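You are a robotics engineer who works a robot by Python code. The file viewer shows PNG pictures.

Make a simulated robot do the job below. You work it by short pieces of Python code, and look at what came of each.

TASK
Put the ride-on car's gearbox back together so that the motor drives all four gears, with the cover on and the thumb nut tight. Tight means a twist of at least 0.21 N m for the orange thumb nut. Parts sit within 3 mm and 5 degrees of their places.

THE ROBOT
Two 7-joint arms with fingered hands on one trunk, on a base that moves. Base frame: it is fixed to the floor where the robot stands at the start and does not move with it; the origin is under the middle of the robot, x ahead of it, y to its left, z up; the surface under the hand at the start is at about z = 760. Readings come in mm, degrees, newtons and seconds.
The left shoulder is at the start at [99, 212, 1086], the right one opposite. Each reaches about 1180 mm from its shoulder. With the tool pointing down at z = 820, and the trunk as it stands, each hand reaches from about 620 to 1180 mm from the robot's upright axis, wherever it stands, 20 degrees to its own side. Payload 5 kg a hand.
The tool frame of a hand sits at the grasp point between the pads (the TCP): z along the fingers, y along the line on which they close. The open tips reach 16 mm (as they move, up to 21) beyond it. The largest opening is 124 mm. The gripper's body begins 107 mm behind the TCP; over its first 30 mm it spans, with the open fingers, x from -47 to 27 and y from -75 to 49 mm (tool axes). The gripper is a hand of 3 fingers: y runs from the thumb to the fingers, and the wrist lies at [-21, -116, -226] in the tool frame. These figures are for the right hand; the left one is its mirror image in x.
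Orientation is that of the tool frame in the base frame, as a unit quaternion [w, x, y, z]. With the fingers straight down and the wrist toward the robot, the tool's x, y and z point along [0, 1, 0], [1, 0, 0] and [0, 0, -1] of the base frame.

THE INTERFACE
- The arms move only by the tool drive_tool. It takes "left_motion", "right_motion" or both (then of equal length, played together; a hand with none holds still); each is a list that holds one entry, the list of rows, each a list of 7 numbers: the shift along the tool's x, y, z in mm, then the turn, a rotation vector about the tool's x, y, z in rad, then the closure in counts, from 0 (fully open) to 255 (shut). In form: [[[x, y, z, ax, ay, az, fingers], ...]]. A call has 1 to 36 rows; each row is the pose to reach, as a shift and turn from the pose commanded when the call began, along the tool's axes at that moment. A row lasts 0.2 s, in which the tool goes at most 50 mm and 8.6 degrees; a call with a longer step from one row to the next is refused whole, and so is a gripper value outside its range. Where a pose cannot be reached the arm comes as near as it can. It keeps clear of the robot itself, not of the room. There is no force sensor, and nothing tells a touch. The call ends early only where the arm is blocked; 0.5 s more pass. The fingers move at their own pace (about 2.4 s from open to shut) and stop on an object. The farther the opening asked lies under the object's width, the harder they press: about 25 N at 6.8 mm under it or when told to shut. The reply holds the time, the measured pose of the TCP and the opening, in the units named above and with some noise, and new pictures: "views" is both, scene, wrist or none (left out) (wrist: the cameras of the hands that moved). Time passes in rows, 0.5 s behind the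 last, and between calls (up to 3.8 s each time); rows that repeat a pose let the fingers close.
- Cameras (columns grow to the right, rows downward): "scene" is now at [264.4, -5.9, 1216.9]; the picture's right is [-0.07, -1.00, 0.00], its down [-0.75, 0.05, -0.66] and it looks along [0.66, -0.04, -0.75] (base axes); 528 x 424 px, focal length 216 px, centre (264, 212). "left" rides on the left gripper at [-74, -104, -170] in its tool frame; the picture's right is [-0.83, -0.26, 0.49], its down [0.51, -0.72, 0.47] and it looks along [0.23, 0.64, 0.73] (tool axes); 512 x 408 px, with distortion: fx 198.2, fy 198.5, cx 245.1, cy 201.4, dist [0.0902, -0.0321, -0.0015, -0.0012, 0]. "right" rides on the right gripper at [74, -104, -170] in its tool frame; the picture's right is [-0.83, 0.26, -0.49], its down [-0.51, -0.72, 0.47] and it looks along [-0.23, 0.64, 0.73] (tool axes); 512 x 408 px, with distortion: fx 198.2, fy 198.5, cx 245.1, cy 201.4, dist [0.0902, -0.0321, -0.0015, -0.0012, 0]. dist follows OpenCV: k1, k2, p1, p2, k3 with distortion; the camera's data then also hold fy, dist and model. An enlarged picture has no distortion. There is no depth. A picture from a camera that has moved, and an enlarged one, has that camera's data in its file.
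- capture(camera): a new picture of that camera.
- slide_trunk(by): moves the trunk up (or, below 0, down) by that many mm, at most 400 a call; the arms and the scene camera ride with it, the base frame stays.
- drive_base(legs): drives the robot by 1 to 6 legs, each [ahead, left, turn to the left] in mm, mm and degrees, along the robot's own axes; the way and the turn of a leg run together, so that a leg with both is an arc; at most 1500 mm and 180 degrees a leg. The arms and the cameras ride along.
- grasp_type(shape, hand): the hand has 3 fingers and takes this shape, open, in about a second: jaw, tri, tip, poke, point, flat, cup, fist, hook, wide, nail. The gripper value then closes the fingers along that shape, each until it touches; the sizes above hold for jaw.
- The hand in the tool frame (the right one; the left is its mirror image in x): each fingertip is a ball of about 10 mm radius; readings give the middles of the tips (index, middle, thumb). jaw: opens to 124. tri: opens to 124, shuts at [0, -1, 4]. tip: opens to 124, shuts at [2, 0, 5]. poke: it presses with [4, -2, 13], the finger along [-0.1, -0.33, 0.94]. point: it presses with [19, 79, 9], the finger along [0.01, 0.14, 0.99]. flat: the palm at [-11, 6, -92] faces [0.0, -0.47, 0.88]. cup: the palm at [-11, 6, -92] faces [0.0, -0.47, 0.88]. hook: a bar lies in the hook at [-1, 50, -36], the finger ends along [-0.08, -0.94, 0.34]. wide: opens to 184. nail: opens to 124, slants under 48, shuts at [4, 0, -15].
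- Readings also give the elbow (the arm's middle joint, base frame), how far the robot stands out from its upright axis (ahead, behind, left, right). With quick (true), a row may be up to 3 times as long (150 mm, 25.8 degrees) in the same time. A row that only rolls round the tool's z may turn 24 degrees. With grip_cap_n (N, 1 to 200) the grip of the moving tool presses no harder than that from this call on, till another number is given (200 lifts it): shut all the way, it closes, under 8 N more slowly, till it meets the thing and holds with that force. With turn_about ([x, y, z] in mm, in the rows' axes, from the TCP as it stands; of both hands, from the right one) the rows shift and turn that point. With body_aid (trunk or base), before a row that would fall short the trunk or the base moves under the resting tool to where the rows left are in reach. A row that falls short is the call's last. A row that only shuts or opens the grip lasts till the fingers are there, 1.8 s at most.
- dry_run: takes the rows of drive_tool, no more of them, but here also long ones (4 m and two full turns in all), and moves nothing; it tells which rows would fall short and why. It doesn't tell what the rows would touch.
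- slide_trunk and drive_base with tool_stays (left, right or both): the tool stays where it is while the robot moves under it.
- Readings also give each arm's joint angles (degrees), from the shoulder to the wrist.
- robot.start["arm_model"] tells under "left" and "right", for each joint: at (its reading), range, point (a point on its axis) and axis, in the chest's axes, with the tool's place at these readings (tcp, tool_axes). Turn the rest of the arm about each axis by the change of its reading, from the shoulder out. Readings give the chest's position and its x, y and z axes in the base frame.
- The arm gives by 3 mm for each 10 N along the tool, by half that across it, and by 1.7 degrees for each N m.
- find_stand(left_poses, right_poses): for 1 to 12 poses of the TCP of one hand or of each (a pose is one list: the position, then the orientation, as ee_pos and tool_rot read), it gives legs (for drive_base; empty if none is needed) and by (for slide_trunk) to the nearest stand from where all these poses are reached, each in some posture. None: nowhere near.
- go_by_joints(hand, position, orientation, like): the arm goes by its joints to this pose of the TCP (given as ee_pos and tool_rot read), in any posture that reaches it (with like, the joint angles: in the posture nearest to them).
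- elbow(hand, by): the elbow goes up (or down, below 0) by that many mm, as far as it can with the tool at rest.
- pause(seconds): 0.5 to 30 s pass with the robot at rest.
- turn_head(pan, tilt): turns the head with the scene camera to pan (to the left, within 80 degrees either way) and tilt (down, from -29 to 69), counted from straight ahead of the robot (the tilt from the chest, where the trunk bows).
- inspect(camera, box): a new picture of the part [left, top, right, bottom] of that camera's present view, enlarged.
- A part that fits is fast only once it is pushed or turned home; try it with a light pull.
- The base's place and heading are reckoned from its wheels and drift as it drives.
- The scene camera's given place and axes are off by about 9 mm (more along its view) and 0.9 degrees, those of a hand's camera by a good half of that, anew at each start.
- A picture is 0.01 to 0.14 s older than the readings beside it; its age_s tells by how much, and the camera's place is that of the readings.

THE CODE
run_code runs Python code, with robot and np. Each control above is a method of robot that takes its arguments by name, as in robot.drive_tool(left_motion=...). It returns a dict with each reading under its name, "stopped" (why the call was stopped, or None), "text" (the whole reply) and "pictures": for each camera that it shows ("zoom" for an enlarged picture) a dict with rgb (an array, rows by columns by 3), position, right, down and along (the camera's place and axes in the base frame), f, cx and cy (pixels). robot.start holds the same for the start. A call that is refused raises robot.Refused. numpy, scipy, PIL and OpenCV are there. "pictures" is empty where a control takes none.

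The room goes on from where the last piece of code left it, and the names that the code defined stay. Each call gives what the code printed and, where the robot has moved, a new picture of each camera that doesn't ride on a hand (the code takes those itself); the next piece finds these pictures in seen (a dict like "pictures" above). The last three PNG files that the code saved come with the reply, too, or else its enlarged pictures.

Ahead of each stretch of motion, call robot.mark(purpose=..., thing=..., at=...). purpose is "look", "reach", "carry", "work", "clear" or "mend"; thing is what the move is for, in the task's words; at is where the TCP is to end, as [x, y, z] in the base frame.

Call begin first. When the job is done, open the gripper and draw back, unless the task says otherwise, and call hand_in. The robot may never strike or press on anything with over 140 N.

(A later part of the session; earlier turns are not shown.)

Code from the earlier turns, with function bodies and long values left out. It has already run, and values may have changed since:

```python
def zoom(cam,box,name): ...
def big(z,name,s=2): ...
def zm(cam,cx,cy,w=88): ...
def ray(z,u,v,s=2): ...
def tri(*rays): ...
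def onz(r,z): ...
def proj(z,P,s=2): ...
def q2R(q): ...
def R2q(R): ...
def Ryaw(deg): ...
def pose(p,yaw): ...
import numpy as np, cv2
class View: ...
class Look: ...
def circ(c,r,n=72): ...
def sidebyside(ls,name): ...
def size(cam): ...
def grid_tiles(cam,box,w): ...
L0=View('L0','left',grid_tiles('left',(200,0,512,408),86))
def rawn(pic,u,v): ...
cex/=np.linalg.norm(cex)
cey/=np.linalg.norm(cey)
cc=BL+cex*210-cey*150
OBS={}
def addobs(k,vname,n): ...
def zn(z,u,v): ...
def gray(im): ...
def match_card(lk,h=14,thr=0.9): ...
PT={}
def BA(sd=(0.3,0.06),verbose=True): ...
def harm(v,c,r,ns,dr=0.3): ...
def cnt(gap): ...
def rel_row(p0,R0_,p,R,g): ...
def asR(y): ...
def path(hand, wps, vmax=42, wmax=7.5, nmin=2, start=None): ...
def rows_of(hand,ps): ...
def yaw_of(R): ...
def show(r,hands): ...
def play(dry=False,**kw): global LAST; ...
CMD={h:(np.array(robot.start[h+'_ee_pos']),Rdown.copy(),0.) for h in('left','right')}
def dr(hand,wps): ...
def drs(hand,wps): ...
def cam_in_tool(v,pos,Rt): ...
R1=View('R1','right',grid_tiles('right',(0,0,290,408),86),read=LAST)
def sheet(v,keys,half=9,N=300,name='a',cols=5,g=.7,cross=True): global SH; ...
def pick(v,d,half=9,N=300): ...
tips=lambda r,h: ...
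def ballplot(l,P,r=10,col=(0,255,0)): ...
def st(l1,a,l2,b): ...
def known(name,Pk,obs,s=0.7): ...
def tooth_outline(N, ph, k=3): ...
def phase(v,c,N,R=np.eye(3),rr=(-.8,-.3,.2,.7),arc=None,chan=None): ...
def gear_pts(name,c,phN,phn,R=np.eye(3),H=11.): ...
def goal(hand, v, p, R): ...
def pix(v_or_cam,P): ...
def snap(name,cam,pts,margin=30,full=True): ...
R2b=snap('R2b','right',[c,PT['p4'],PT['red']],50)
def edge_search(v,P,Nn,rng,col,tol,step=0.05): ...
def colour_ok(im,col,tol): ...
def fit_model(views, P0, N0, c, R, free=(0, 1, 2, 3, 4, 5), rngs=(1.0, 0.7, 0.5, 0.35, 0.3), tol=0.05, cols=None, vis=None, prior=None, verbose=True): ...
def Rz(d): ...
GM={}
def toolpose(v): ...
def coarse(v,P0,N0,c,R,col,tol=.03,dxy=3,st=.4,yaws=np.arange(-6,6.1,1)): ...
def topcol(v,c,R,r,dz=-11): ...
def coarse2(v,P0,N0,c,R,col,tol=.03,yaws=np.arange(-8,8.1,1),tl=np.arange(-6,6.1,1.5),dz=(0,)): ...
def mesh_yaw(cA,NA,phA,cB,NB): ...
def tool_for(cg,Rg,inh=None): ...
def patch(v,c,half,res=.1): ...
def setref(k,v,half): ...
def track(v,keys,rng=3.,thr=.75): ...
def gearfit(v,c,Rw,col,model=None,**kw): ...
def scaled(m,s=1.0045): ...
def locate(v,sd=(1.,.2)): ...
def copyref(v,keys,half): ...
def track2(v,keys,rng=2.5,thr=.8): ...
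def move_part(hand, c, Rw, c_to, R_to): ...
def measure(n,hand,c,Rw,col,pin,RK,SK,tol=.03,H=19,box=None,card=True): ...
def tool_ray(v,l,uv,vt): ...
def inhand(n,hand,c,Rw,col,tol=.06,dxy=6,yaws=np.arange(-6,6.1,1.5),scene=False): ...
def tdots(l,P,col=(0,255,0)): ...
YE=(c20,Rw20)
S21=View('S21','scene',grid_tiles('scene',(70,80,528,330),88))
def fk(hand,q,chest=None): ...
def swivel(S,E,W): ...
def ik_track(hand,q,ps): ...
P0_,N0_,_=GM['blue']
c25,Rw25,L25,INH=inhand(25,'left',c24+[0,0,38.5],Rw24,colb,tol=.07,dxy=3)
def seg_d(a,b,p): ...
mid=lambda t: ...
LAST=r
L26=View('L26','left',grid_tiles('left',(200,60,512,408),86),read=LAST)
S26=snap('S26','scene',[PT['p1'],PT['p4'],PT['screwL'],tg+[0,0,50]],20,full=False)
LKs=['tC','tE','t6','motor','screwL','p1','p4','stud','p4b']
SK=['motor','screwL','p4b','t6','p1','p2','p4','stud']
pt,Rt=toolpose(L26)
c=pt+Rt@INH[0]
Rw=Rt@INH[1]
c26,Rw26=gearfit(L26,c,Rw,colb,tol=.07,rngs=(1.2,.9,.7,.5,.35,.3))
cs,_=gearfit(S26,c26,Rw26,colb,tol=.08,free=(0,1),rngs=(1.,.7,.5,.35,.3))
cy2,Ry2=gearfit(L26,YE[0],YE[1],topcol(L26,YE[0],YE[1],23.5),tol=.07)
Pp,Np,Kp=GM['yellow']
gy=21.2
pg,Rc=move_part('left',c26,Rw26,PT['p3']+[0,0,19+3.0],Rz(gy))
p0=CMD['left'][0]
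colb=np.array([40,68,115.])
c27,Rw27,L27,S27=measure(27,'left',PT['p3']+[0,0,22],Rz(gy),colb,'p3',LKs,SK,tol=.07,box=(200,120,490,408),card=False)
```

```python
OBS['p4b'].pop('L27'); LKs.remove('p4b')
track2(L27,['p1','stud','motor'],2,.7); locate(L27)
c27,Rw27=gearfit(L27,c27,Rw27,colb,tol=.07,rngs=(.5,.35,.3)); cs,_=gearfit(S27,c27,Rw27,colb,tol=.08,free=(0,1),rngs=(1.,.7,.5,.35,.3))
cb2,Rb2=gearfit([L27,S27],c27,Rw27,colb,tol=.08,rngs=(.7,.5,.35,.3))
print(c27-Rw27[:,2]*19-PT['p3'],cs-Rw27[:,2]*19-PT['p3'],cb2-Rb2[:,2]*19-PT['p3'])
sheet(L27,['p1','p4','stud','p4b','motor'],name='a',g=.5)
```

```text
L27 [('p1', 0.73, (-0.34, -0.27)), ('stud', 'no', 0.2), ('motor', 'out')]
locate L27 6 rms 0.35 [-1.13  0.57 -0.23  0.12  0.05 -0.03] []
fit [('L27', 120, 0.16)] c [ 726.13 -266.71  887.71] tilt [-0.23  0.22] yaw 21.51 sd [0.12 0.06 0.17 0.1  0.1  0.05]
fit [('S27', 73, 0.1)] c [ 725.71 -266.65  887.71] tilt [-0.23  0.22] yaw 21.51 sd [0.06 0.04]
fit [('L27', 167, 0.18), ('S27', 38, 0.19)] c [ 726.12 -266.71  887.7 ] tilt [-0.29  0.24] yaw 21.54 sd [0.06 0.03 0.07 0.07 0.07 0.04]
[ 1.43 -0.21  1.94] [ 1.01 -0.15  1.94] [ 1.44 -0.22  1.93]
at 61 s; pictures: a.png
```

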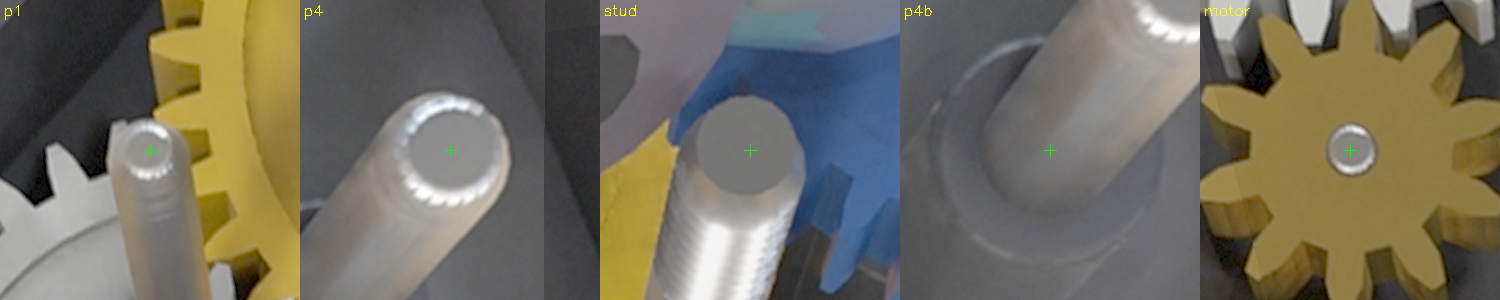

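```python
pg,Rc=move_part('left',c27,Rw27,c27+[-1.15,.15,0],Rz(-.3)@Rw27)
r=play(left=[(pg+[0,0,-z],Rc,255) for z in (.5,2.5,5.5,9)])
copyref(L27,['p1'],2.2); copyref(L27,['p4'],2.8); copyref(L27,['motor'],6)
c28,Rw28,L28,S28=measure(28,'left',c27+[-1.2,.15,-9],Rz(gy),colb,'p3',LKs,SK,tol=.07,box=(200,120,490,408),card=False)
```

```text
4 rows
left pos [ 729.2 -265.7  862.1] cmd [ 729.73 -266.7   862.92] yaw -59.87 z-axis [0.94 0.02] gap 15.4 tips [[-6.9, 15.9, -13.3], [12.8, -4.2, -69.8], [-3.1, -21.3, -16.1]] 
   q [131.3, 11.5, -95.9, 91.8, 78.6, -50.6, 26.1] elbow [574.1, 275.3, 1124.2]
t 62.0 stopped None chest [82.5, 0.4, 1096.4] base [2.5, -2.1, -0.2]
L28 [('tC', 0.95, (0.76, 0.75)), ('tE', 0.99, (0.73, 0.76)), ('t6', 0.98, (0.7, 0.68)), ('motor', 'out'), ('screwL', 0.98, (0.71, 0.93)), ('p1', 0.91, (0.7, 0.45)), ('p4', 0.93, (0.66, 0.58)), ('stud', 'no', 0.55)]
locate L28 6 rms 0.32 [ 0.53  0.18 -0.57  0.23  0.01 -0.09] []
S28 [('motor', 0.93, (-0.21, -0.01)), ('screwL', 0.96, (-0.13, 0.0)), ('p4b', 'out'), ('t6', 0.99, (-0.18, -0.07)), ('p1', 'out'), ('p2', 'no', -0.03), ('p4', 0.94, (-0.17, -0.13)), ('stud', 'no', 0.32)]
locate S28 4 rms 0.15 [ 0.05 -0.04  0.09  0.   -0.01 -0.01] []
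fit [('L28', 130, 0.18)] c [ 724.35 -265.61  878.51] tilt [-0.47  1.92] yaw 21.18 sd [0.13 0.06 0.18 0.09 0.12 0.05]
fit [('S28', 76, 0.11)] c [ 723.83 -265.45  878.51] tilt [-0.47  1.92] yaw 21.18 sd [0.06 0.04]
hand cam: bottom-pin [-0.27  0.33 -7.25]  scene: [-0.78  0.49 -7.25]
in tool [ -4.55  -2.3  -14.05] [  1.08  -1.47 -57.27] tool [ 729.61 -265.35  864.52] minus cmd [-0.13  1.35  1.6 ]
at 62 s; pictures: scene, a.png
```

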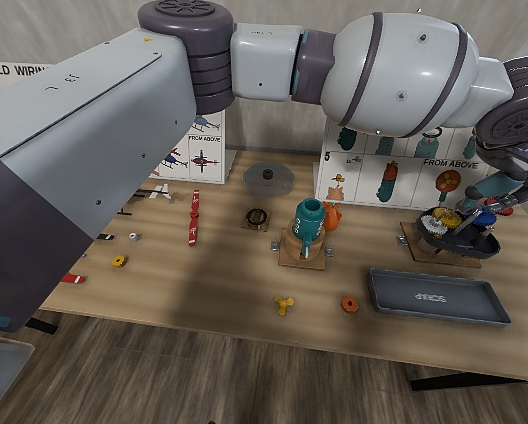

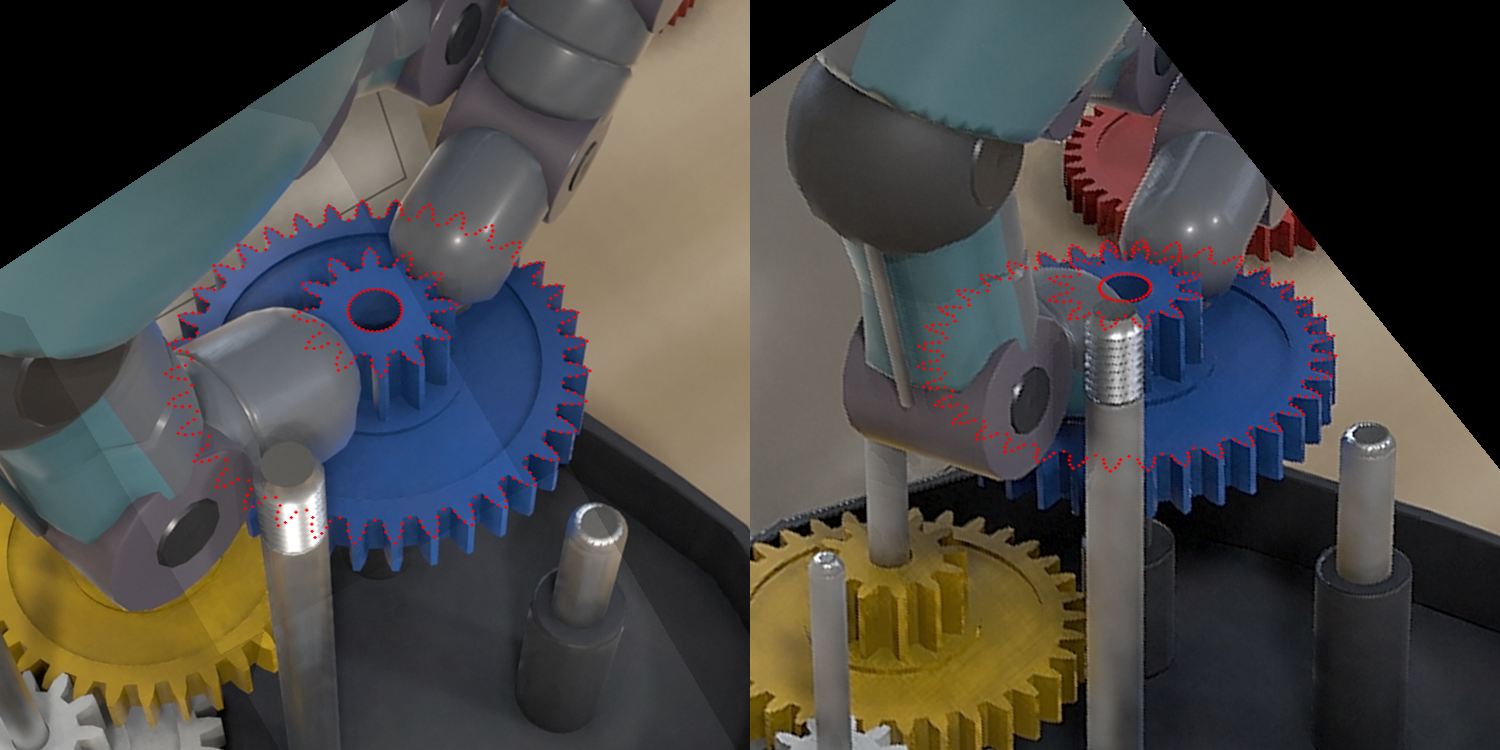

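```python
p0,Rc,_=CMD['left']; D=22.8; d=np.array([.3,-.8,0])
r=play(left=[(p0+d+[0,0,-z],Rc,255) for z in (3,9,14,17.5,20.5,D)])
c29,Rw29,L29,S29=measure(29,'left',PT['p3b']+[0,0,22.5],Rz(gy),colb,'p3b',LKs,SK,tol=.07,box=(200,120,490,408),card=False)
```

```text
6 rows
left pos [ 730.1 -265.9  838.3] cmd [ 730.03 -267.5   840.12] yaw -59.87 z-axis [0.94 0.02] gap 15.4 tips [[-6.9, 15.9, -13.3], [12.8, -4.2, -69.8], [-3.1, -21.3, -16.1]] 
   q [129.6, 11.4, -96.5, 91.6, 76.7, -49.7, 26.5] elbow [576.1, 273.4, 1107.0]
t 63.4 stopped None chest [82.6, 0.4, 1096.4] base [2.5, -2.1, -0.2]
L29 [('tC', 0.98, (0.6, -0.46)), ('tE', 0.99, (0.58, -0.49)), ('t6', 0.98, (0.55, -0.61)), ('motor', 0.99, (0.61, -0.46)), ('screwL', 'out'), ('p1', 'out'), ('p4', 0.98, (0.64, -0.6)), ('stud', 0.93, (1.14, -0.63))]
locate L29 6 rms 0.58 [ 1.23  0.67 -0.33  0.04 -0.22  0.01] []
S29 [('motor', 0.94, (-0.11, -0.06)), ('screwL', 0.91, (-0.08, -0.09)), ('p4b', 0.97, (-0.19, -0.1)), ('t6', 'out'), ('p1', 0.81, (-0.18, -0.09)), ('p2', 'no', 0.35), ('p4', 0.92, (-0.1, -0.15)), ('stud', 0.95, (-0.07, -0.1))]
locate S29 6 rms 0.11 [ 0.02 -0.03  0.06  0.   -0.01 -0.01] []
fit [('L29', 97, 0.24)] c [ 724.9  -266.34  854.62] tilt [-0.39  0.24] yaw 21.18 sd [0.12 0.07 0.18 0.11 0.13 0.05]
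fit [('S29', 48, 0.1)] c [ 724.76 -266.33  854.62] tilt [-0.39  0.24] yaw 21.18 sd [0.08 0.05]
hand cam: bottom-pin [0.26 0.15 2.42]  scene: [0.11 0.16 2.42]
in tool [ -4.47  -2.21 -13.76] [  0.47  -0.07 -57.29] tool [ 730.06 -266.    840.93] minus cmd [0.03 1.5  0.81]
at 63 s; pictures: scene, a.png
```

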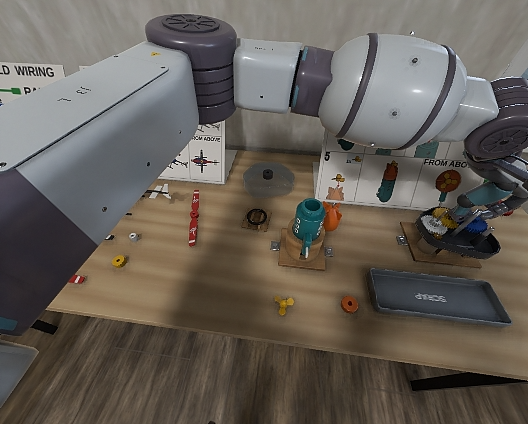

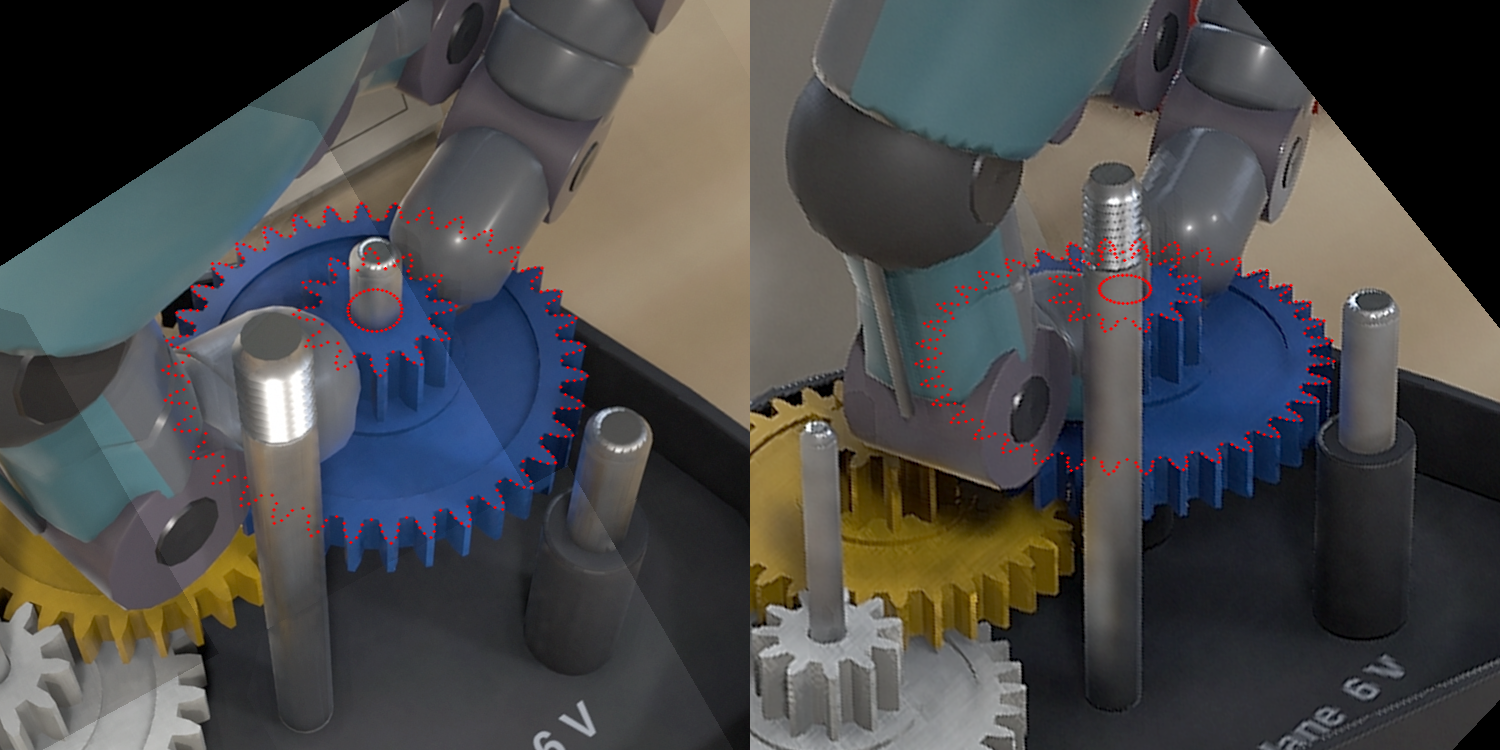

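```python
p0,Rc,g=CMD['left']; sh=Rc@np.array([0,-1.,0])
robot.mark(purpose='clear',thing='blue gear',at=[float(x) for x in p0+sh+[0,0,80]])
ps=[(p0,Rc,200),(p0+sh+[0,0,4],Rc,197),(p0+sh+[0,0,17],Rc,192),(p0+sh+[0,0,41],Rc,186),(p0+sh+[0,0,66],Rc,178),(p0+sh+[0,0,80],Rc,172)]
r=play(left=ps)
c30,Rw30,L30,S30=measure(30,'left',PT['p3b']+[0,0,19],Rz(gy),colb,'p3b',LKs,SK,tol=.07,box=(200,100,490,408),card=False)
L30.top([695,-242,828],95,950).gain(.6).save('b')
```

```text
6 rows
left pos [ 730.5 -267.4  920.4] cmd [ 729.53 -266.63  920.12] yaw -59.98 z-axis [0.8 0.1] gap 39.9 tips [[-4.3, 30.9, -15.4], [13.1, -3.9, -56.6], [-2.9, -30.5, -17.3]] 
   q [134.1, 11.4, -92.9, 91.0, 82.7, -54.0, 24.3] elbow [570.4, 270.3, 1150.8]
t 65.9 stopped None chest [82.7, -0.6, 1099.7] base [2.5, -2.1, -0.2]
L30 [('tC', 0.94, (0.4, 0.04)), ('tE', 1.0, (0.37, 0.1)), ('t6', 0.98, (0.31, 0.04)), ('motor', 'out'), ('screwL', 1.0, (0.48, -0.09)), ('p1', 'out'), ('p4', 0.97, (0.21, 0.05)), ('stud', 'no', 0.67)]
locate L30 5 rms 0.18 [-0.01 -0.26 -0.37 -0.04  0.02 -0.07] []
S30 [('motor', 0.94, (-0.14, -0.03)), ('screwL', 0.94, (-0.14, 0.03)), ('p4b', 0.98, (-0.19, -0.0)), ('t6', 0.98, (-0.15, -0.02)), ('p1', 0.92, (-0.16, -0.02)), ('p2', 0.92, (-0.18, -0.01)), ('p4', 0.97, (-0.13, -0.05)), ('stud', 0.96, (-0.23, -0.04))]
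locate S30 8 rms 0.09 [ 0.01 -0.05  0.05  0.   -0.   -0.01] []
fit [('L30', 198, 0.18)] c [ 724.78 -266.26  852.71] tilt [-0.19 -0.05] yaw 22.08 sd [0.11 0.05 0.23 0.12 0.11 0.04]
fit [('S30', 102, 0.1)] c [ 724.46 -266.06  852.71] tilt [-0.19 -0.05] yaw 22.08 sd [0.05 0.04]
hand cam: bottom-pin [0.07 0.33 0.51]  scene: [-0.25  0.53  0.51]
in tool [-5.23 -3.61 68.88] [  0.42   0.21 -57.29] tool [ 730.34 -266.86  921.66] minus cmd [ 0.81 -0.23  1.54]
at 66 s; pictures: scene, a.png, b.png
```

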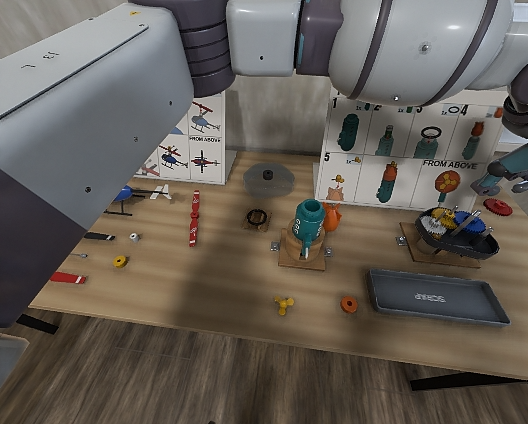

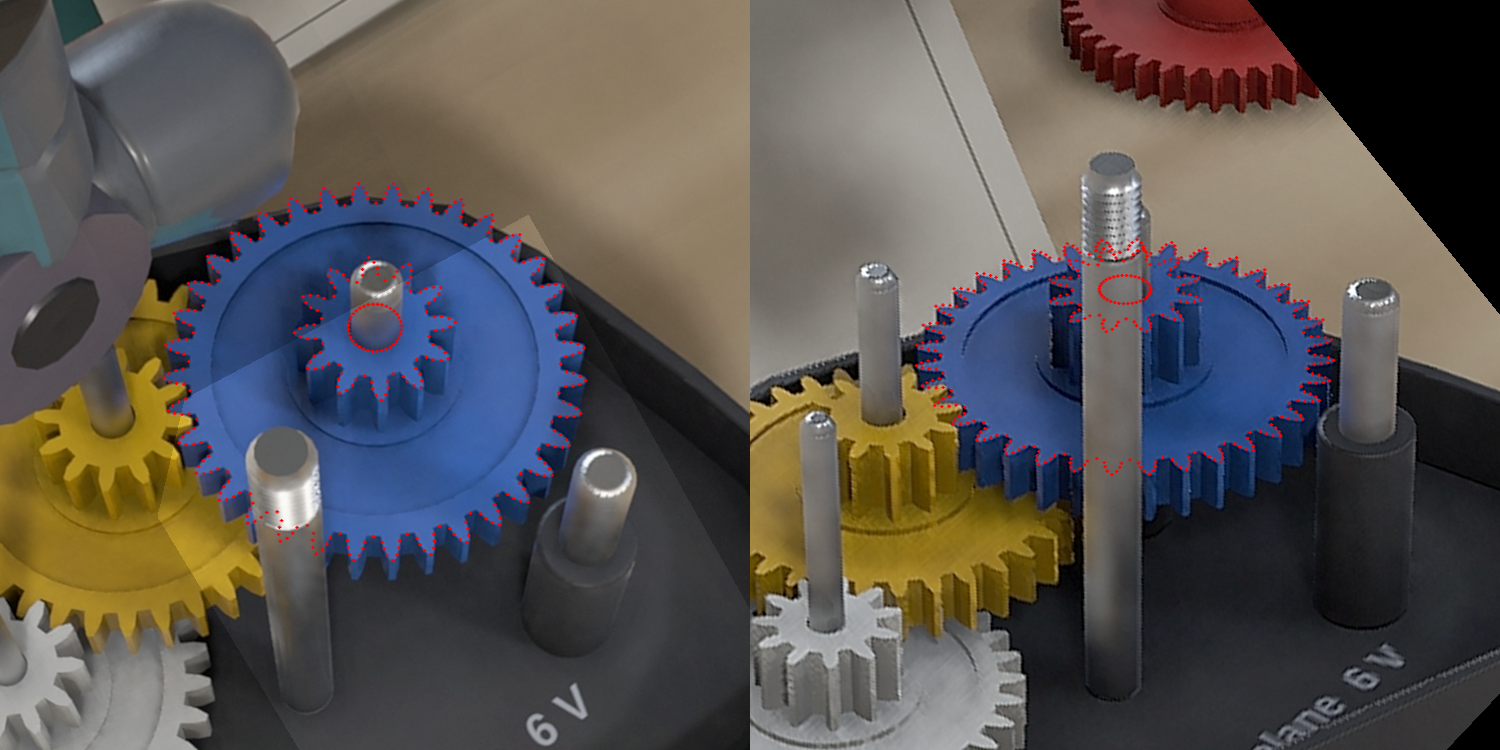

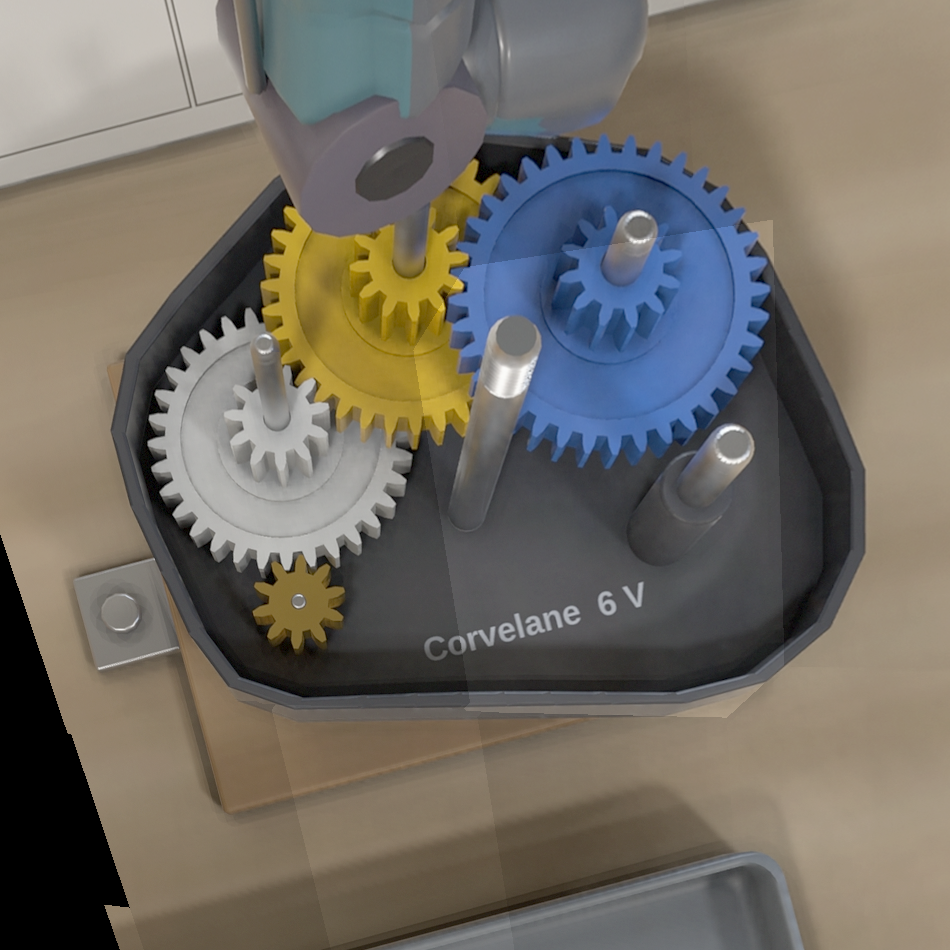

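```python
BLU=(c30,Rw30)
cv_=PT['cover']
def enh(l,lo=1,hi=99):
    a,b=np.percentile(l.im,[lo,hi]); l.im=np.clip((l.im-a)/(b-a)*255,0,255).astype(np.uint8); return l
l1=enh(L0.top([cv_[0],cv_[1],801],95,950)).save('a'); l2=enh(S21.top([cv_[0],cv_[1],801],95,950)).save('b')
c=PT['red']; colr=topcol(R1,c,np.eye(3),26.5); phN=phase(R1,c-[0,0,11],38,chan=(1,-1,0)); print(phN,colr)
GM['red']=scaled(gear_pts('red',(0,0,0),0,0)); CUR='red'
cr,Rr=gearfit(R1,c,Rz(phN[0]),colr,tol=.07,free=(0,1,5)); gearfit(R1,cr,Rr,colr,tol=.07)
sidebyside([v.top(c,42,750).gain(.6).dots(cr+GM['red'][0]@Rr.T,(0,255,0)) for v in (R1,R2b)],'c')
```

```text
(0.14795627696639704, 14.675456696776573) [124.  33.  30.]
fit [('R1', 115, 0.11)] c [ 907.13 -414.68  779.26] tilt [0. 0.] yaw 0.16 sd [0.04 0.03 0.05]
fit [('R1', 109, 0.11)] c [ 907.84 -415.17  778.06] tilt [-0.18 -0.08] yaw 0.16 sd [0.36 0.23 0.61 0.18 0.16 0.07]
at 66 s; pictures: a.png, b.png, c.png
```

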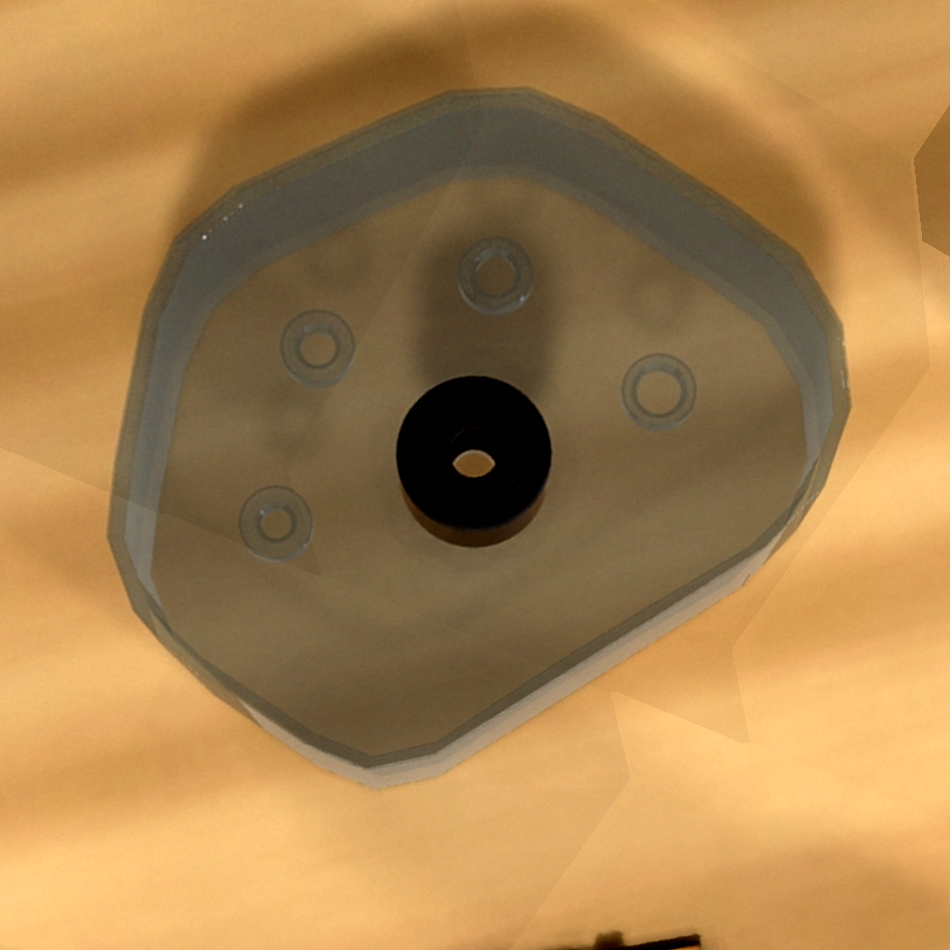

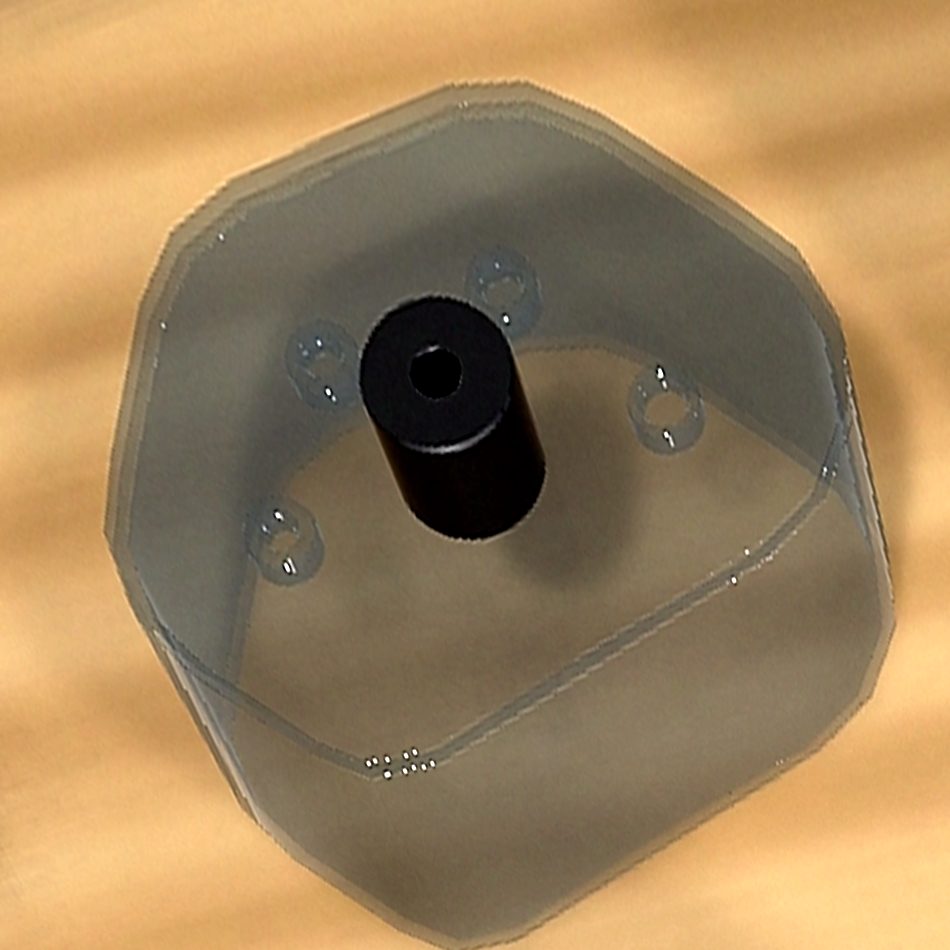

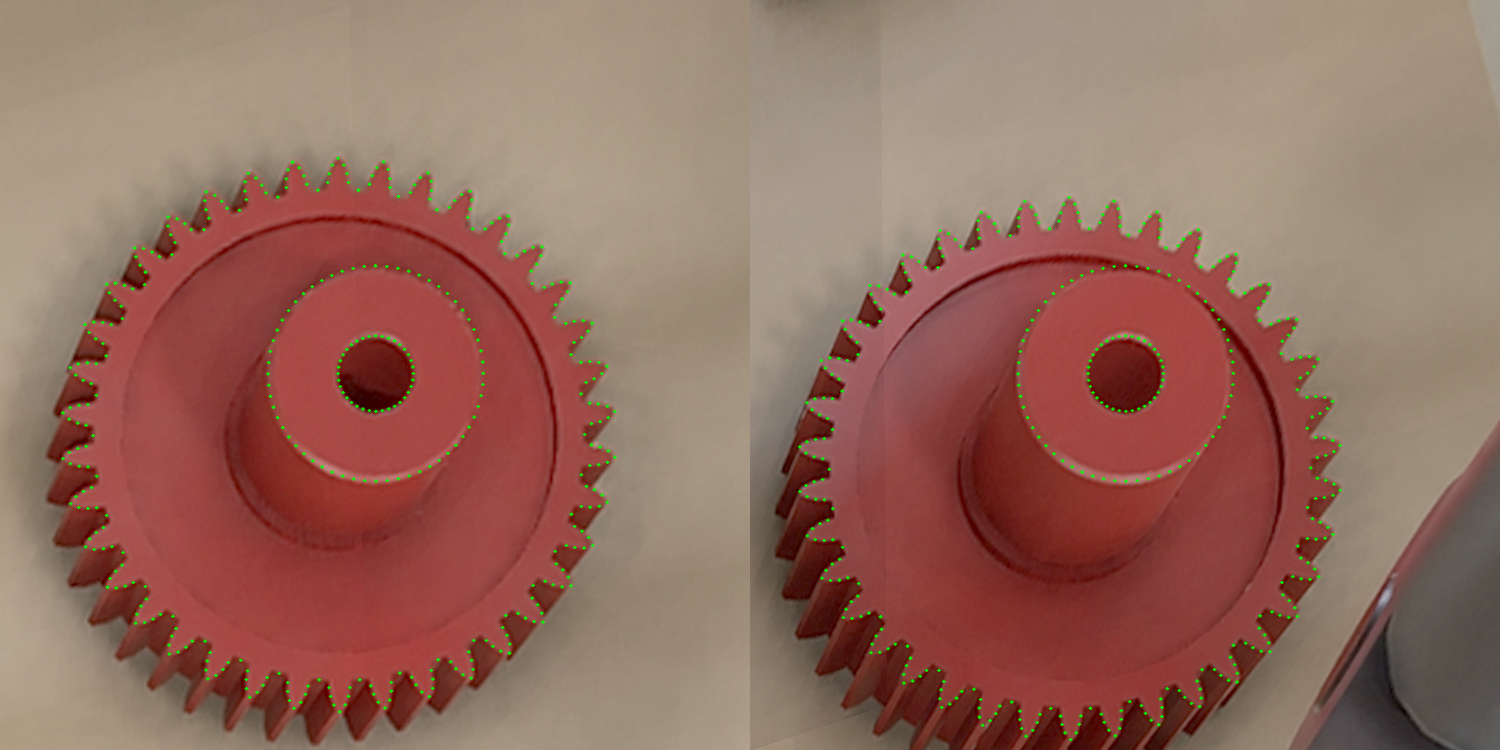

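```python
rings=np.array([st(l1,a,l2,b)[0] for a,b in(((275,523),(284,540)),((318,348),(324,365)),((495,276),(503,293)),((659,391),(666,409)))])
hub,e=st(l1,(474,452),l2,(436,371)); print(rings,hub,e)
for a,b in(((108,537),(104,530)),((528,87),(526,82)),((174,243),(168,237)),((376,786),(372,779))): print(st(l1,a,l2,b))
print('hub base',st(l1,(474,471),l2,(473,468)))
A=np.vstack([rings[:,:2],hub[:2]]); B=np.array([PT[k][:2] for k in('p1','p2','p3','p4','stud')])
def rigid2(A,B):
    a=A-A.mean(0); b=B-B.mean(0); th=np.arctan2((a[:,0]*b[:,1]-a[:,1]*b[:,0]).sum(),(a*b).sum())
    R=Rz(np.degrees(th))[:2,:2]; return np.degrees(th),(a@R.T-b)
print(rigid2(A,B))
COVYAW=-rigid2(A,B)[0]
for y in (-20,0,-40):
    print(y,drs('left',[((700,-100,1000),-50),((720,215,950),y),((740,220,805),y),((720,220,1000),y),((660,0,1040),y-10),((692,-242,1000),y-COVYAW),((692,-242,872),y-COVYAW)]))
```

```text
[[731.21 260.19 797.11]
 [766.29 251.73 797.43]
 [780.96 215.88 797.23]
 [757.74 182.91 797.12]] [740.32 220.06 818.18] [0.01, 0.01]
(array([727.19, 293.1 , 802.6 ]), [0.05, 0.05])
(array([817.13, 209.31, 802.05]), [0.03, 0.03])
(array([785.68, 280.15, 802.59]), [0.28, 0.28])
(array([677.55, 239.68, 802.63]), [0.05, 0.05])
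hub base (array([740.61, 220.07, 801.62]), [0.04, 0.04])
(np.float64(-31.201954768427516), array([[ 0.19, -0.02],
       [-0.18, -0.03],
       [-0.1 ,  0.18],
       [ 0.06, -0.14],
       [ 0.03,  0.  ]]))
-20 every row is in reach
0 every row is in reach
-40 every row is in reach
at 66 s; pictures: scene
```

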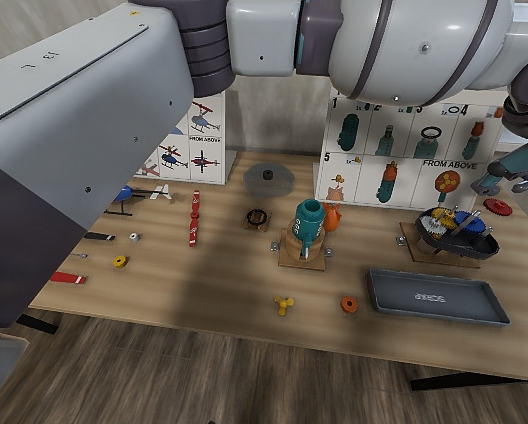

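```python
Rg=Ryaw(-15); tgR=cr-Rg@np.array([3.5,-1,0]); tgR[2]=786
RgL=Ryaw(-15); tgL=hub-RgL@np.array([-3.8,-.5,0]); tgL[2]=826
robot.mark(purpose='reach',thing='red gear',at=[float(tgR[0]),float(tgR[1]),762.5])
psL=path('left',[([718,-200,950],-56,168),([700,20,965],-36,168),([728,195,915],-18,168),(tgL+[0,0,30],-15,168),(tgL,-15,168)],vmax=42)
psR=path('right',[([895,-432,850],-17,188),(tgR+[0,0,22],-15,188),(tgR,-15,188)],vmax=17)
print(len(psL),len(psR))
psR=[CMD['right']]*(len(psL)-len(psR))+psR if len(psR)<len(psL) else psR
o=ik_track('left',LAST['left_joint angles'],psL)
play(dry=True,left=psL,right=psR)
```

```text
16 12
[ 726. -251.  929.] err 0.0 elbow [ 567.  287. 1158.] wrist [ 684. -141. 1155.] sw 96 [135.  13. -93.  93.  83. -55.  25.]
[ 721. -220.  945.] err 0.0 elbow [ 560.  317. 1167.] wrist [ 676. -111. 1170.] sw 96 [136.  17. -92.  97.  83. -56.  27.]
[ 716. -182.  952.] err 0.0 elbow [ 550.  352. 1173.] wrist [ 667.  -75. 1178.] sw 96 [137.  21. -92. 101.  83. -57.  30.]
[ 711. -143.  957.] err 0.0 elbow [ 536.  388. 1177.] wrist [ 656.  -39. 1182.] sw 96 [138.  26. -92. 105.  82. -57.  33.]
[ 707. -102.  960.] err 0.0 elbow [ 520.  423. 1179.] wrist [ 645.   -2. 1186.] sw 96 [139.  30. -93. 109.  81. -59.  36.]
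[703. -61. 963.] err 0.0 elbow [ 501.  457. 1180.] wrist [ 635.   34. 1188.] sw 96 [139.  35. -93. 112.  79. -60.  39.]
[701. -21. 964.] err 0.0 elbow [ 480.  488. 1180.] wrist [ 626.   70. 1190.] sw 96 [140.  40. -93. 115.  79. -61.  41.]
[700.  19. 965.] err 0.0 elbow [ 458.  517. 1177.] wrist [ 619.  105. 1190.] sw 95 [141.  44. -94. 117.  78. -62.  43.]
[702.  60. 962.] err 0.0 elbow [ 434.  544. 1172.] wrist [ 615.  140. 1188.] sw 94 [141.  48. -94. 119.  77. -63.  44.]
[708. 104. 954.] err 0.0 elbow [ 410.  569. 1164.] wrist [ 615.  176. 1179.] sw 94 [141.  52. -95. 120.  75. -63.  45.]
[715. 145. 941.] err 0.0 elbow [ 387.  589. 1154.] wrist [ 617.  210. 1167.] sw 93 [140.  56. -96. 120.  74. -63.  46.]
[723. 179. 925.] err 0.0 elbow [ 370.  603. 1145.] wrist [ 622.  238. 1151.] sw 93 [139.  59. -97. 119.  72. -63.  47.]
[732. 205. 905.] err 0.0 elbow [ 359.  611. 1135.] wrist [ 627.  259. 1130.] sw 94 [137.  61. -98. 119.  69. -62.  47.]
[741. 223. 866.] err 0.0 elbow [ 355.  616. 1120.] wrist [ 635.  273. 1092.] sw 95 [ 135.   62. -100.  117.   66.  -59.   49.]
[742. 224. 838.] err 0.0 elbow [ 356.  615. 1110.] wrist [ 635.  274. 1064.] sw 95 [ 132.   62. -101.  117.   63.  -57.   50.]
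[742. 224. 826.] err 0.0 elbow [ 357.  615. 1105.] wrist [ 635.  274. 1051.] sw 96 [ 132.   62. -101.  117.   61.  -57.   51.]
16 rows: every row is in reach
left fingertips at the last pose, as now bent (base frame): [[770.0, 213.0, 840.0], [741.0, 238.0, 882.0], [711.0, 229.0, 842.0]]
right fingertips at the last pose, as now bent (base frame): [[935.0, -422.0, 800.0], [900.0, -430.0, 843.0], [881.0, -410.0, 802.0]]
at 66 s; pictures: scene
```

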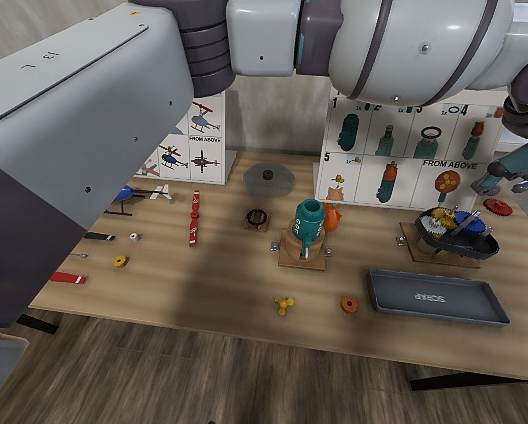

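```python
r=play(left=psL,right=psR)
R31=snap('R31','right',[cr],55); pt,Rt=toolpose(R31); print('actual',pt,yaw_of(Rt),np.degrees(Rt[:2,2]))
P0_,N0_,_=GM['red']; colr=topcol(R31,cr,np.eye(3),26.5); print(colr)
c,Rw=coarse(R31,P0_,N0_,cr,Rr,colr,tol=.08,dxy=3,yaws=[0])
c,Rw=gearfit(R31,c,Rw,colr,tol=.08,free=(0,1,5)); c_,_=gearfit(R31,c,Rw,colr,tol=.08,rngs=(.5,.35,.3))
print('gear in tool',Rt.T@(c-pt),Rt.T@(c_-pt))
S31=snap('S31','scene',[cr],28)
sidebyside([R31.look(c,50,750).gain(.7).dots(c+P0_@Rw.T,(0,255,0)),S31.look(c,50,750).gain(.7)],'a')
```

```text
16 rows
left pos [742.  224.4 825.6] cmd [741.79 223.6  826.  ] yaw -15.11 z-axis [ 0.16 -0.02] gap 42.0 tips [[-4.5, 30.6, -15.2], [13.1, -3.9, -56.6], [-3.1, -31.4, -17.0]] 
   q [131.7, 61.5, -101.3, 117.3, 61.3, -56.6, 50.7] elbow [357.5, 615.5, 1104.2]
right pos [ 907.7 -418.6  786.3] cmd [ 907.19 -418.32  786.  ] yaw -15.37 z-axis [-0.07  0.09] gap 32.9 tips [[4.2, 26.0, -14.3], [-12.6, -3.6, -57.1], [3.0, -26.9, -15.6]] 
   q [95.3, 51.9, -52.3, 85.9, -134.1, 72.5, -137.1] elbow [383.7, -569.1, 942.2]
t 69.6 stopped None chest [82.6, -0.3, 1099.3] base [2.5, -2.1, -0.2]
actual [ 906.21 -417.86  786.12] -15.280629389912487 [0.   0.34]
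[96. 28. 26.]
fit [('R31', 177, 0.14)] c [ 906.13 -414.28  779.26] tilt [0. 0.] yaw -0.07 sd [0.02 0.02 0.03]
fit [('R31', 200, 0.17)] c [ 906.55 -414.74  778.18] tilt [-0.16  0.19] yaw -0.06 sd [0.09 0.09 0.2  0.08 0.1  0.03]
gear in tool [ 3.39 -1.02  6.88] [ 3.05 -0.48  7.96]
at 70 s; pictures: scene, a.png
```

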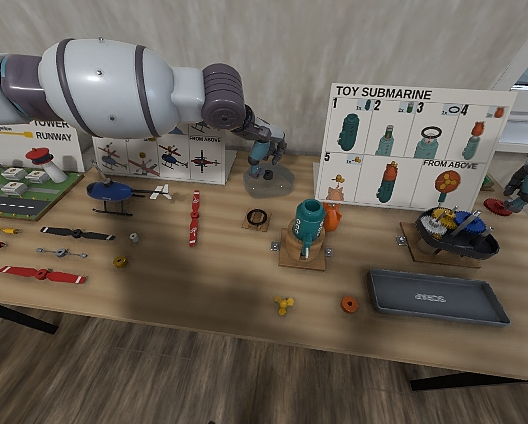

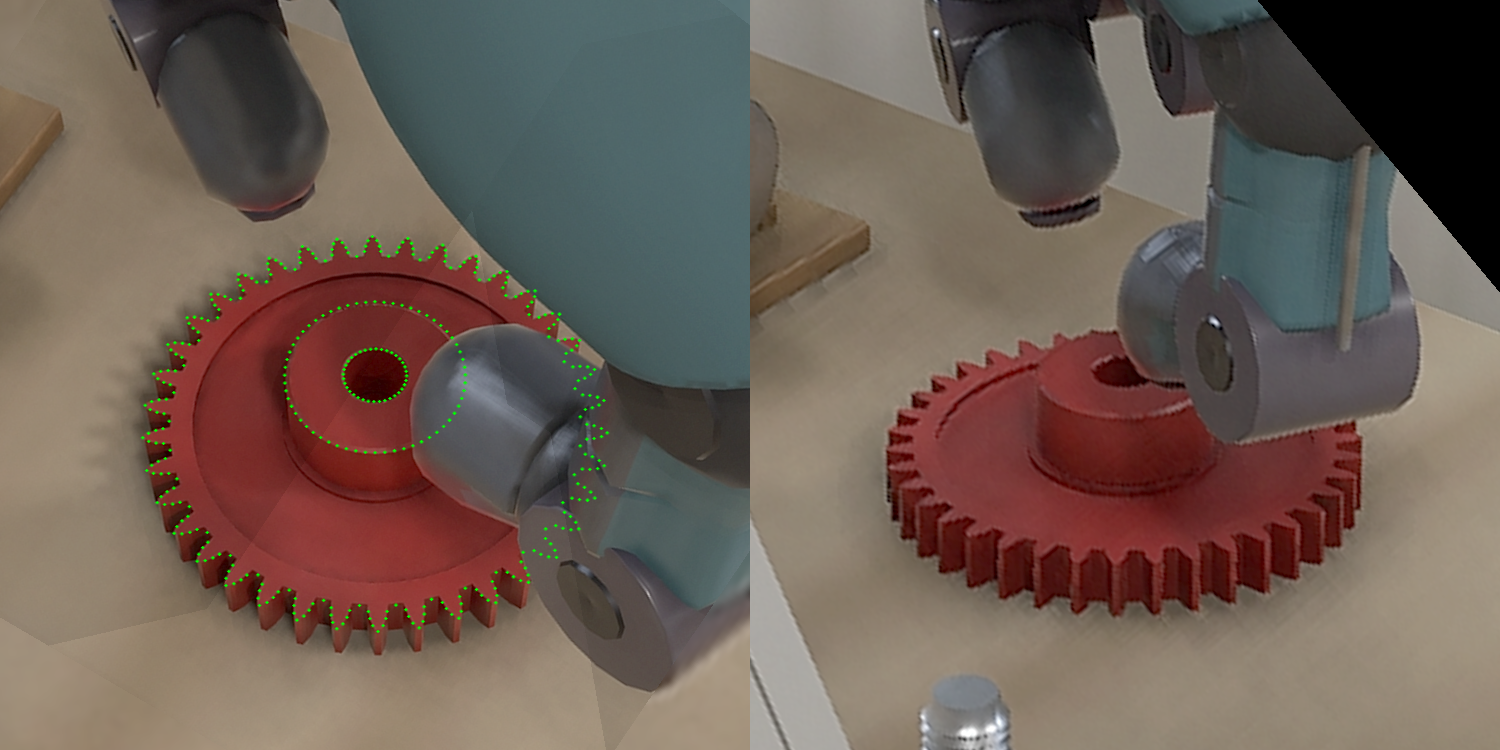

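```python
d=Rt@(np.array([3.2,-.7,7.6])-np.array([3.8,-1.0,-16.7]))
p0,Rc,g=CMD['right']; pg=p0+d
ps=[(p0+d*[1,1,f],Rc,192) for f in (.3,.65,.9,1)]+[(pg,Rc,255),(pg,Rc,255)]
r=play(right=ps,grip_cap_n=6)
c32,Rw32,R32,INH=inhand(32,'right',c,Rw,colr,tol=.08,yaws=np.arange(-4,4.1,1))
by=np.degrees(np.arctan2(BLU[1][1,0],BLU[1][0,0]))
Pp,Np,Kp=GM['blue']; _,Rb3=fit_model([L30],Pp[Kp==1],Np[Kp==1],BLU[0],BLU[1],free=(5,),tol=.07)
bp=np.degrees(np.arctan2(Rb3[1,0],Rb3[0,0]))+(-7.2005-3.0421); print('blue pinion',bp)
my=mesh_yaw(PT['p3'],12,bp,PT['p4'],38); print(my)
for k in range(-4,1):
    gy=my+k*360/38; tg,Rg=tool_for(PT['p4b']+[0,0,19],Rz(gy))
    print(round(gy,1),'tool yaw %.1f'%yaw_of(Rg),{n:(Rg.T@(PT[n]-tg)).round(1).tolist() for n in('p3','stud')})
```

```text
6 rows
right pos [ 905.  -418.4  762.3] cmd [ 907.32 -418.83  761.7 ] yaw -15.28 z-axis [0.36 0.28] gap 19.9 tips [[4.3, 18.4, -14.9], [-13.3, -3.8, -60.5], [2.7, -22.3, -16.7]] 
   q [93.7, 51.8, -52.8, 85.6, -135.0, 70.5, -136.4] elbow [376.1, -567.8, 932.1]
t 71.9 stopped None chest [82.4, -0.5, 1099.3] base [2.5, -2.1, -0.2]
fit [('R32', 157, 0.33)] c [ 905.33 -413.6   779.26] tilt [0. 0.] yaw 2.23 sd [0.03 0.02 0.05]
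fit [('R32', 129, 0.22)] c [ 905.39 -413.73  778.8 ] tilt [-0.6  -0.08] yaw 2.28 sd [0.12 0.11 0.23 0.15 0.12 0.07]
in tool [  4.76  -1.11 -15.56] [  0.12  -0.47 -57.29] tool [ 905.27 -418.53  763.21] minus cmd [-2.05  0.31  1.51]
fit [('L30', 54, 0.17)] c [ 724.78 -266.26  852.71] tilt [-0.19 -0.05] yaw 22.28 sd [0.15]
blue pinion 12.034678983860399
2.9746624186652824
-34.9 tool yaw -52.4 {'p3': [43.9, 8.7, -20.0], 'stud': [33.2, -31.2, -52.3]}
-25.4 tool yaw -42.9 {'p3': [41.8, 15.0, -20.1], 'stud': [37.7, -26.1, -52.3]}
-16.0 tool yaw -33.5 {'p3': [38.6, 20.9, -20.1], 'stud': [41.3, -20.4, -52.4]}
-6.5 tool yaw -24.0 {'p3': [34.5, 26.1, -20.2], 'stud': [44.0, -14.1, -52.4]}
3.0 tool yaw -14.5 {'p3': [29.6, 30.7, -20.2], 'stud': [45.5, -7.5, -52.4]}
at 72 s; pictures: scene, a.png
```

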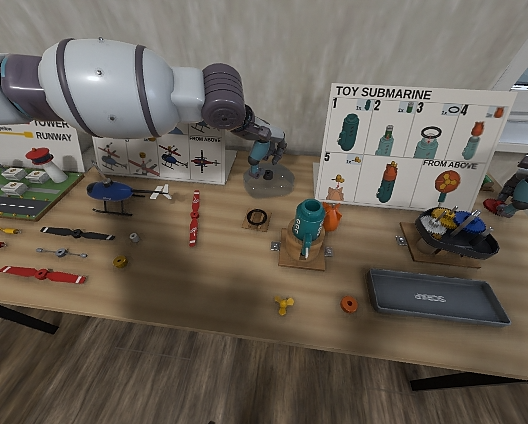

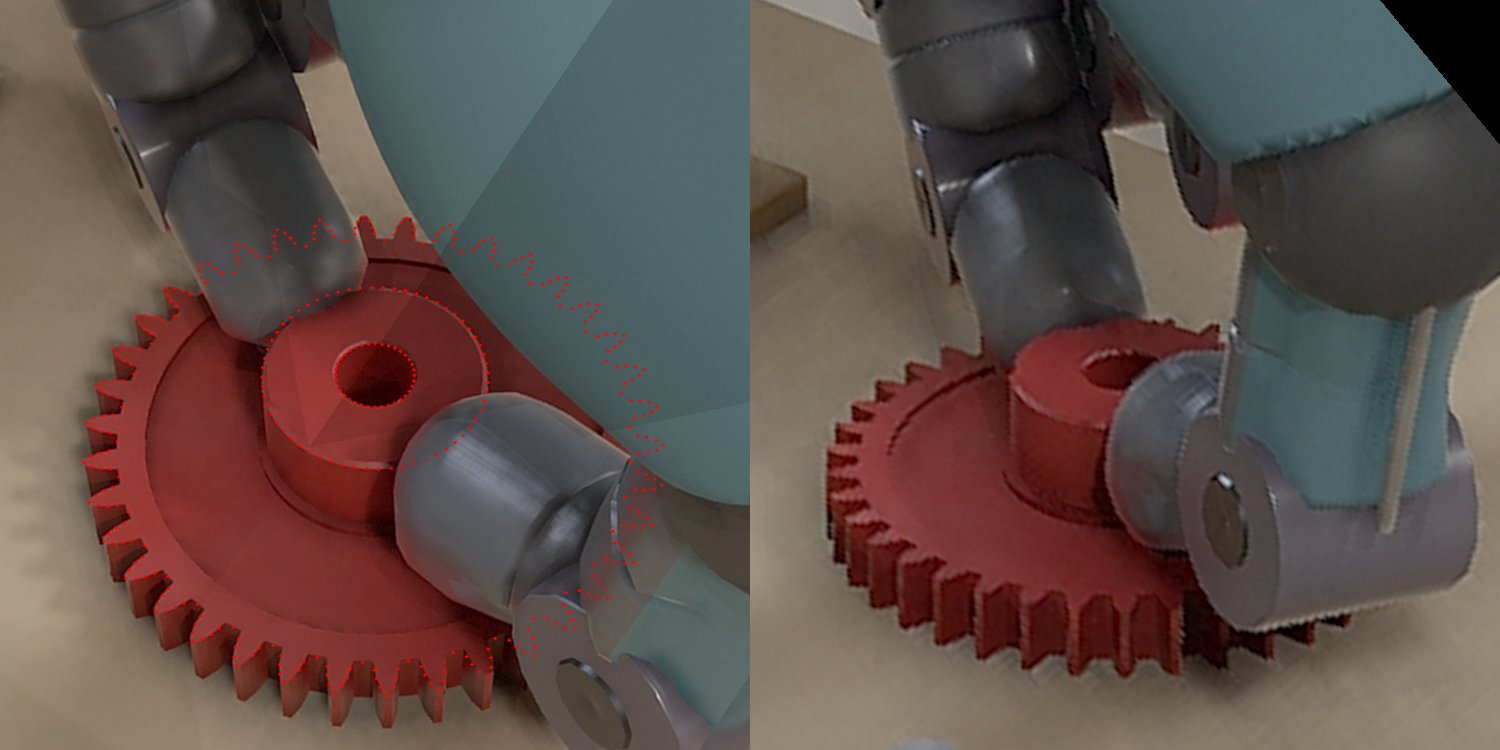

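```python
gy=my; tg,Rg=tool_for(PT['p4']+[0,0,19+5],Rz(gy))
robot.mark(purpose='carry',thing='red gear',at=[float(x) for x in tg-[0,0,26]])
p0,R0c,g=CMD['right']
r=play(right=[(p0+[0,0,z],R0c,255) for z in (4,11,19,29,40)])
c33,Rw33,R33,INH=inhand(33,'right',c32+[1,0,38.5],Rw32,colr,tol=.08,dxy=3,yaws=np.arange(-3,3.1,1))
```

```text
5 rows
right pos [ 907.5 -418.6  800.1] cmd [ 907.32 -418.83  801.7 ] yaw -15.27 z-axis [0.02 0.16] gap 18.1 tips [[4.9, 17.9, -14.3], [-12.3, -4.4, -64.0], [2.8, -21.3, -15.7]] 
   q [96.4, 52.1, -52.3, 86.2, -133.4, 73.5, -137.4] elbow [385.2, -574.3, 947.1]
t 73.5 stopped None chest [82.8, -0.7, 1099.3] base [2.5, -2.1, -0.2]
fit [('R33', 103, 0.56)] c [ 905.77 -413.08  817.3 ] tilt [-0.6  -0.07] yaw 1.54 sd [0.06 0.03 0.09]
fit [('R33', 104, 0.19)] c [ 907.19 -414.42  814.7 ] tilt [0.69 0.26] yaw 1.11 sd [0.14 0.13 0.27 0.19 0.14 0.08]
in tool [  4.54  -1.22 -14.75] [  0.65   0.54 -57.29] tool [ 907.18 -419.06  799.93] minus cmd [-0.14 -0.23 -1.77]
at 74 s; pictures: scene, a.png
```

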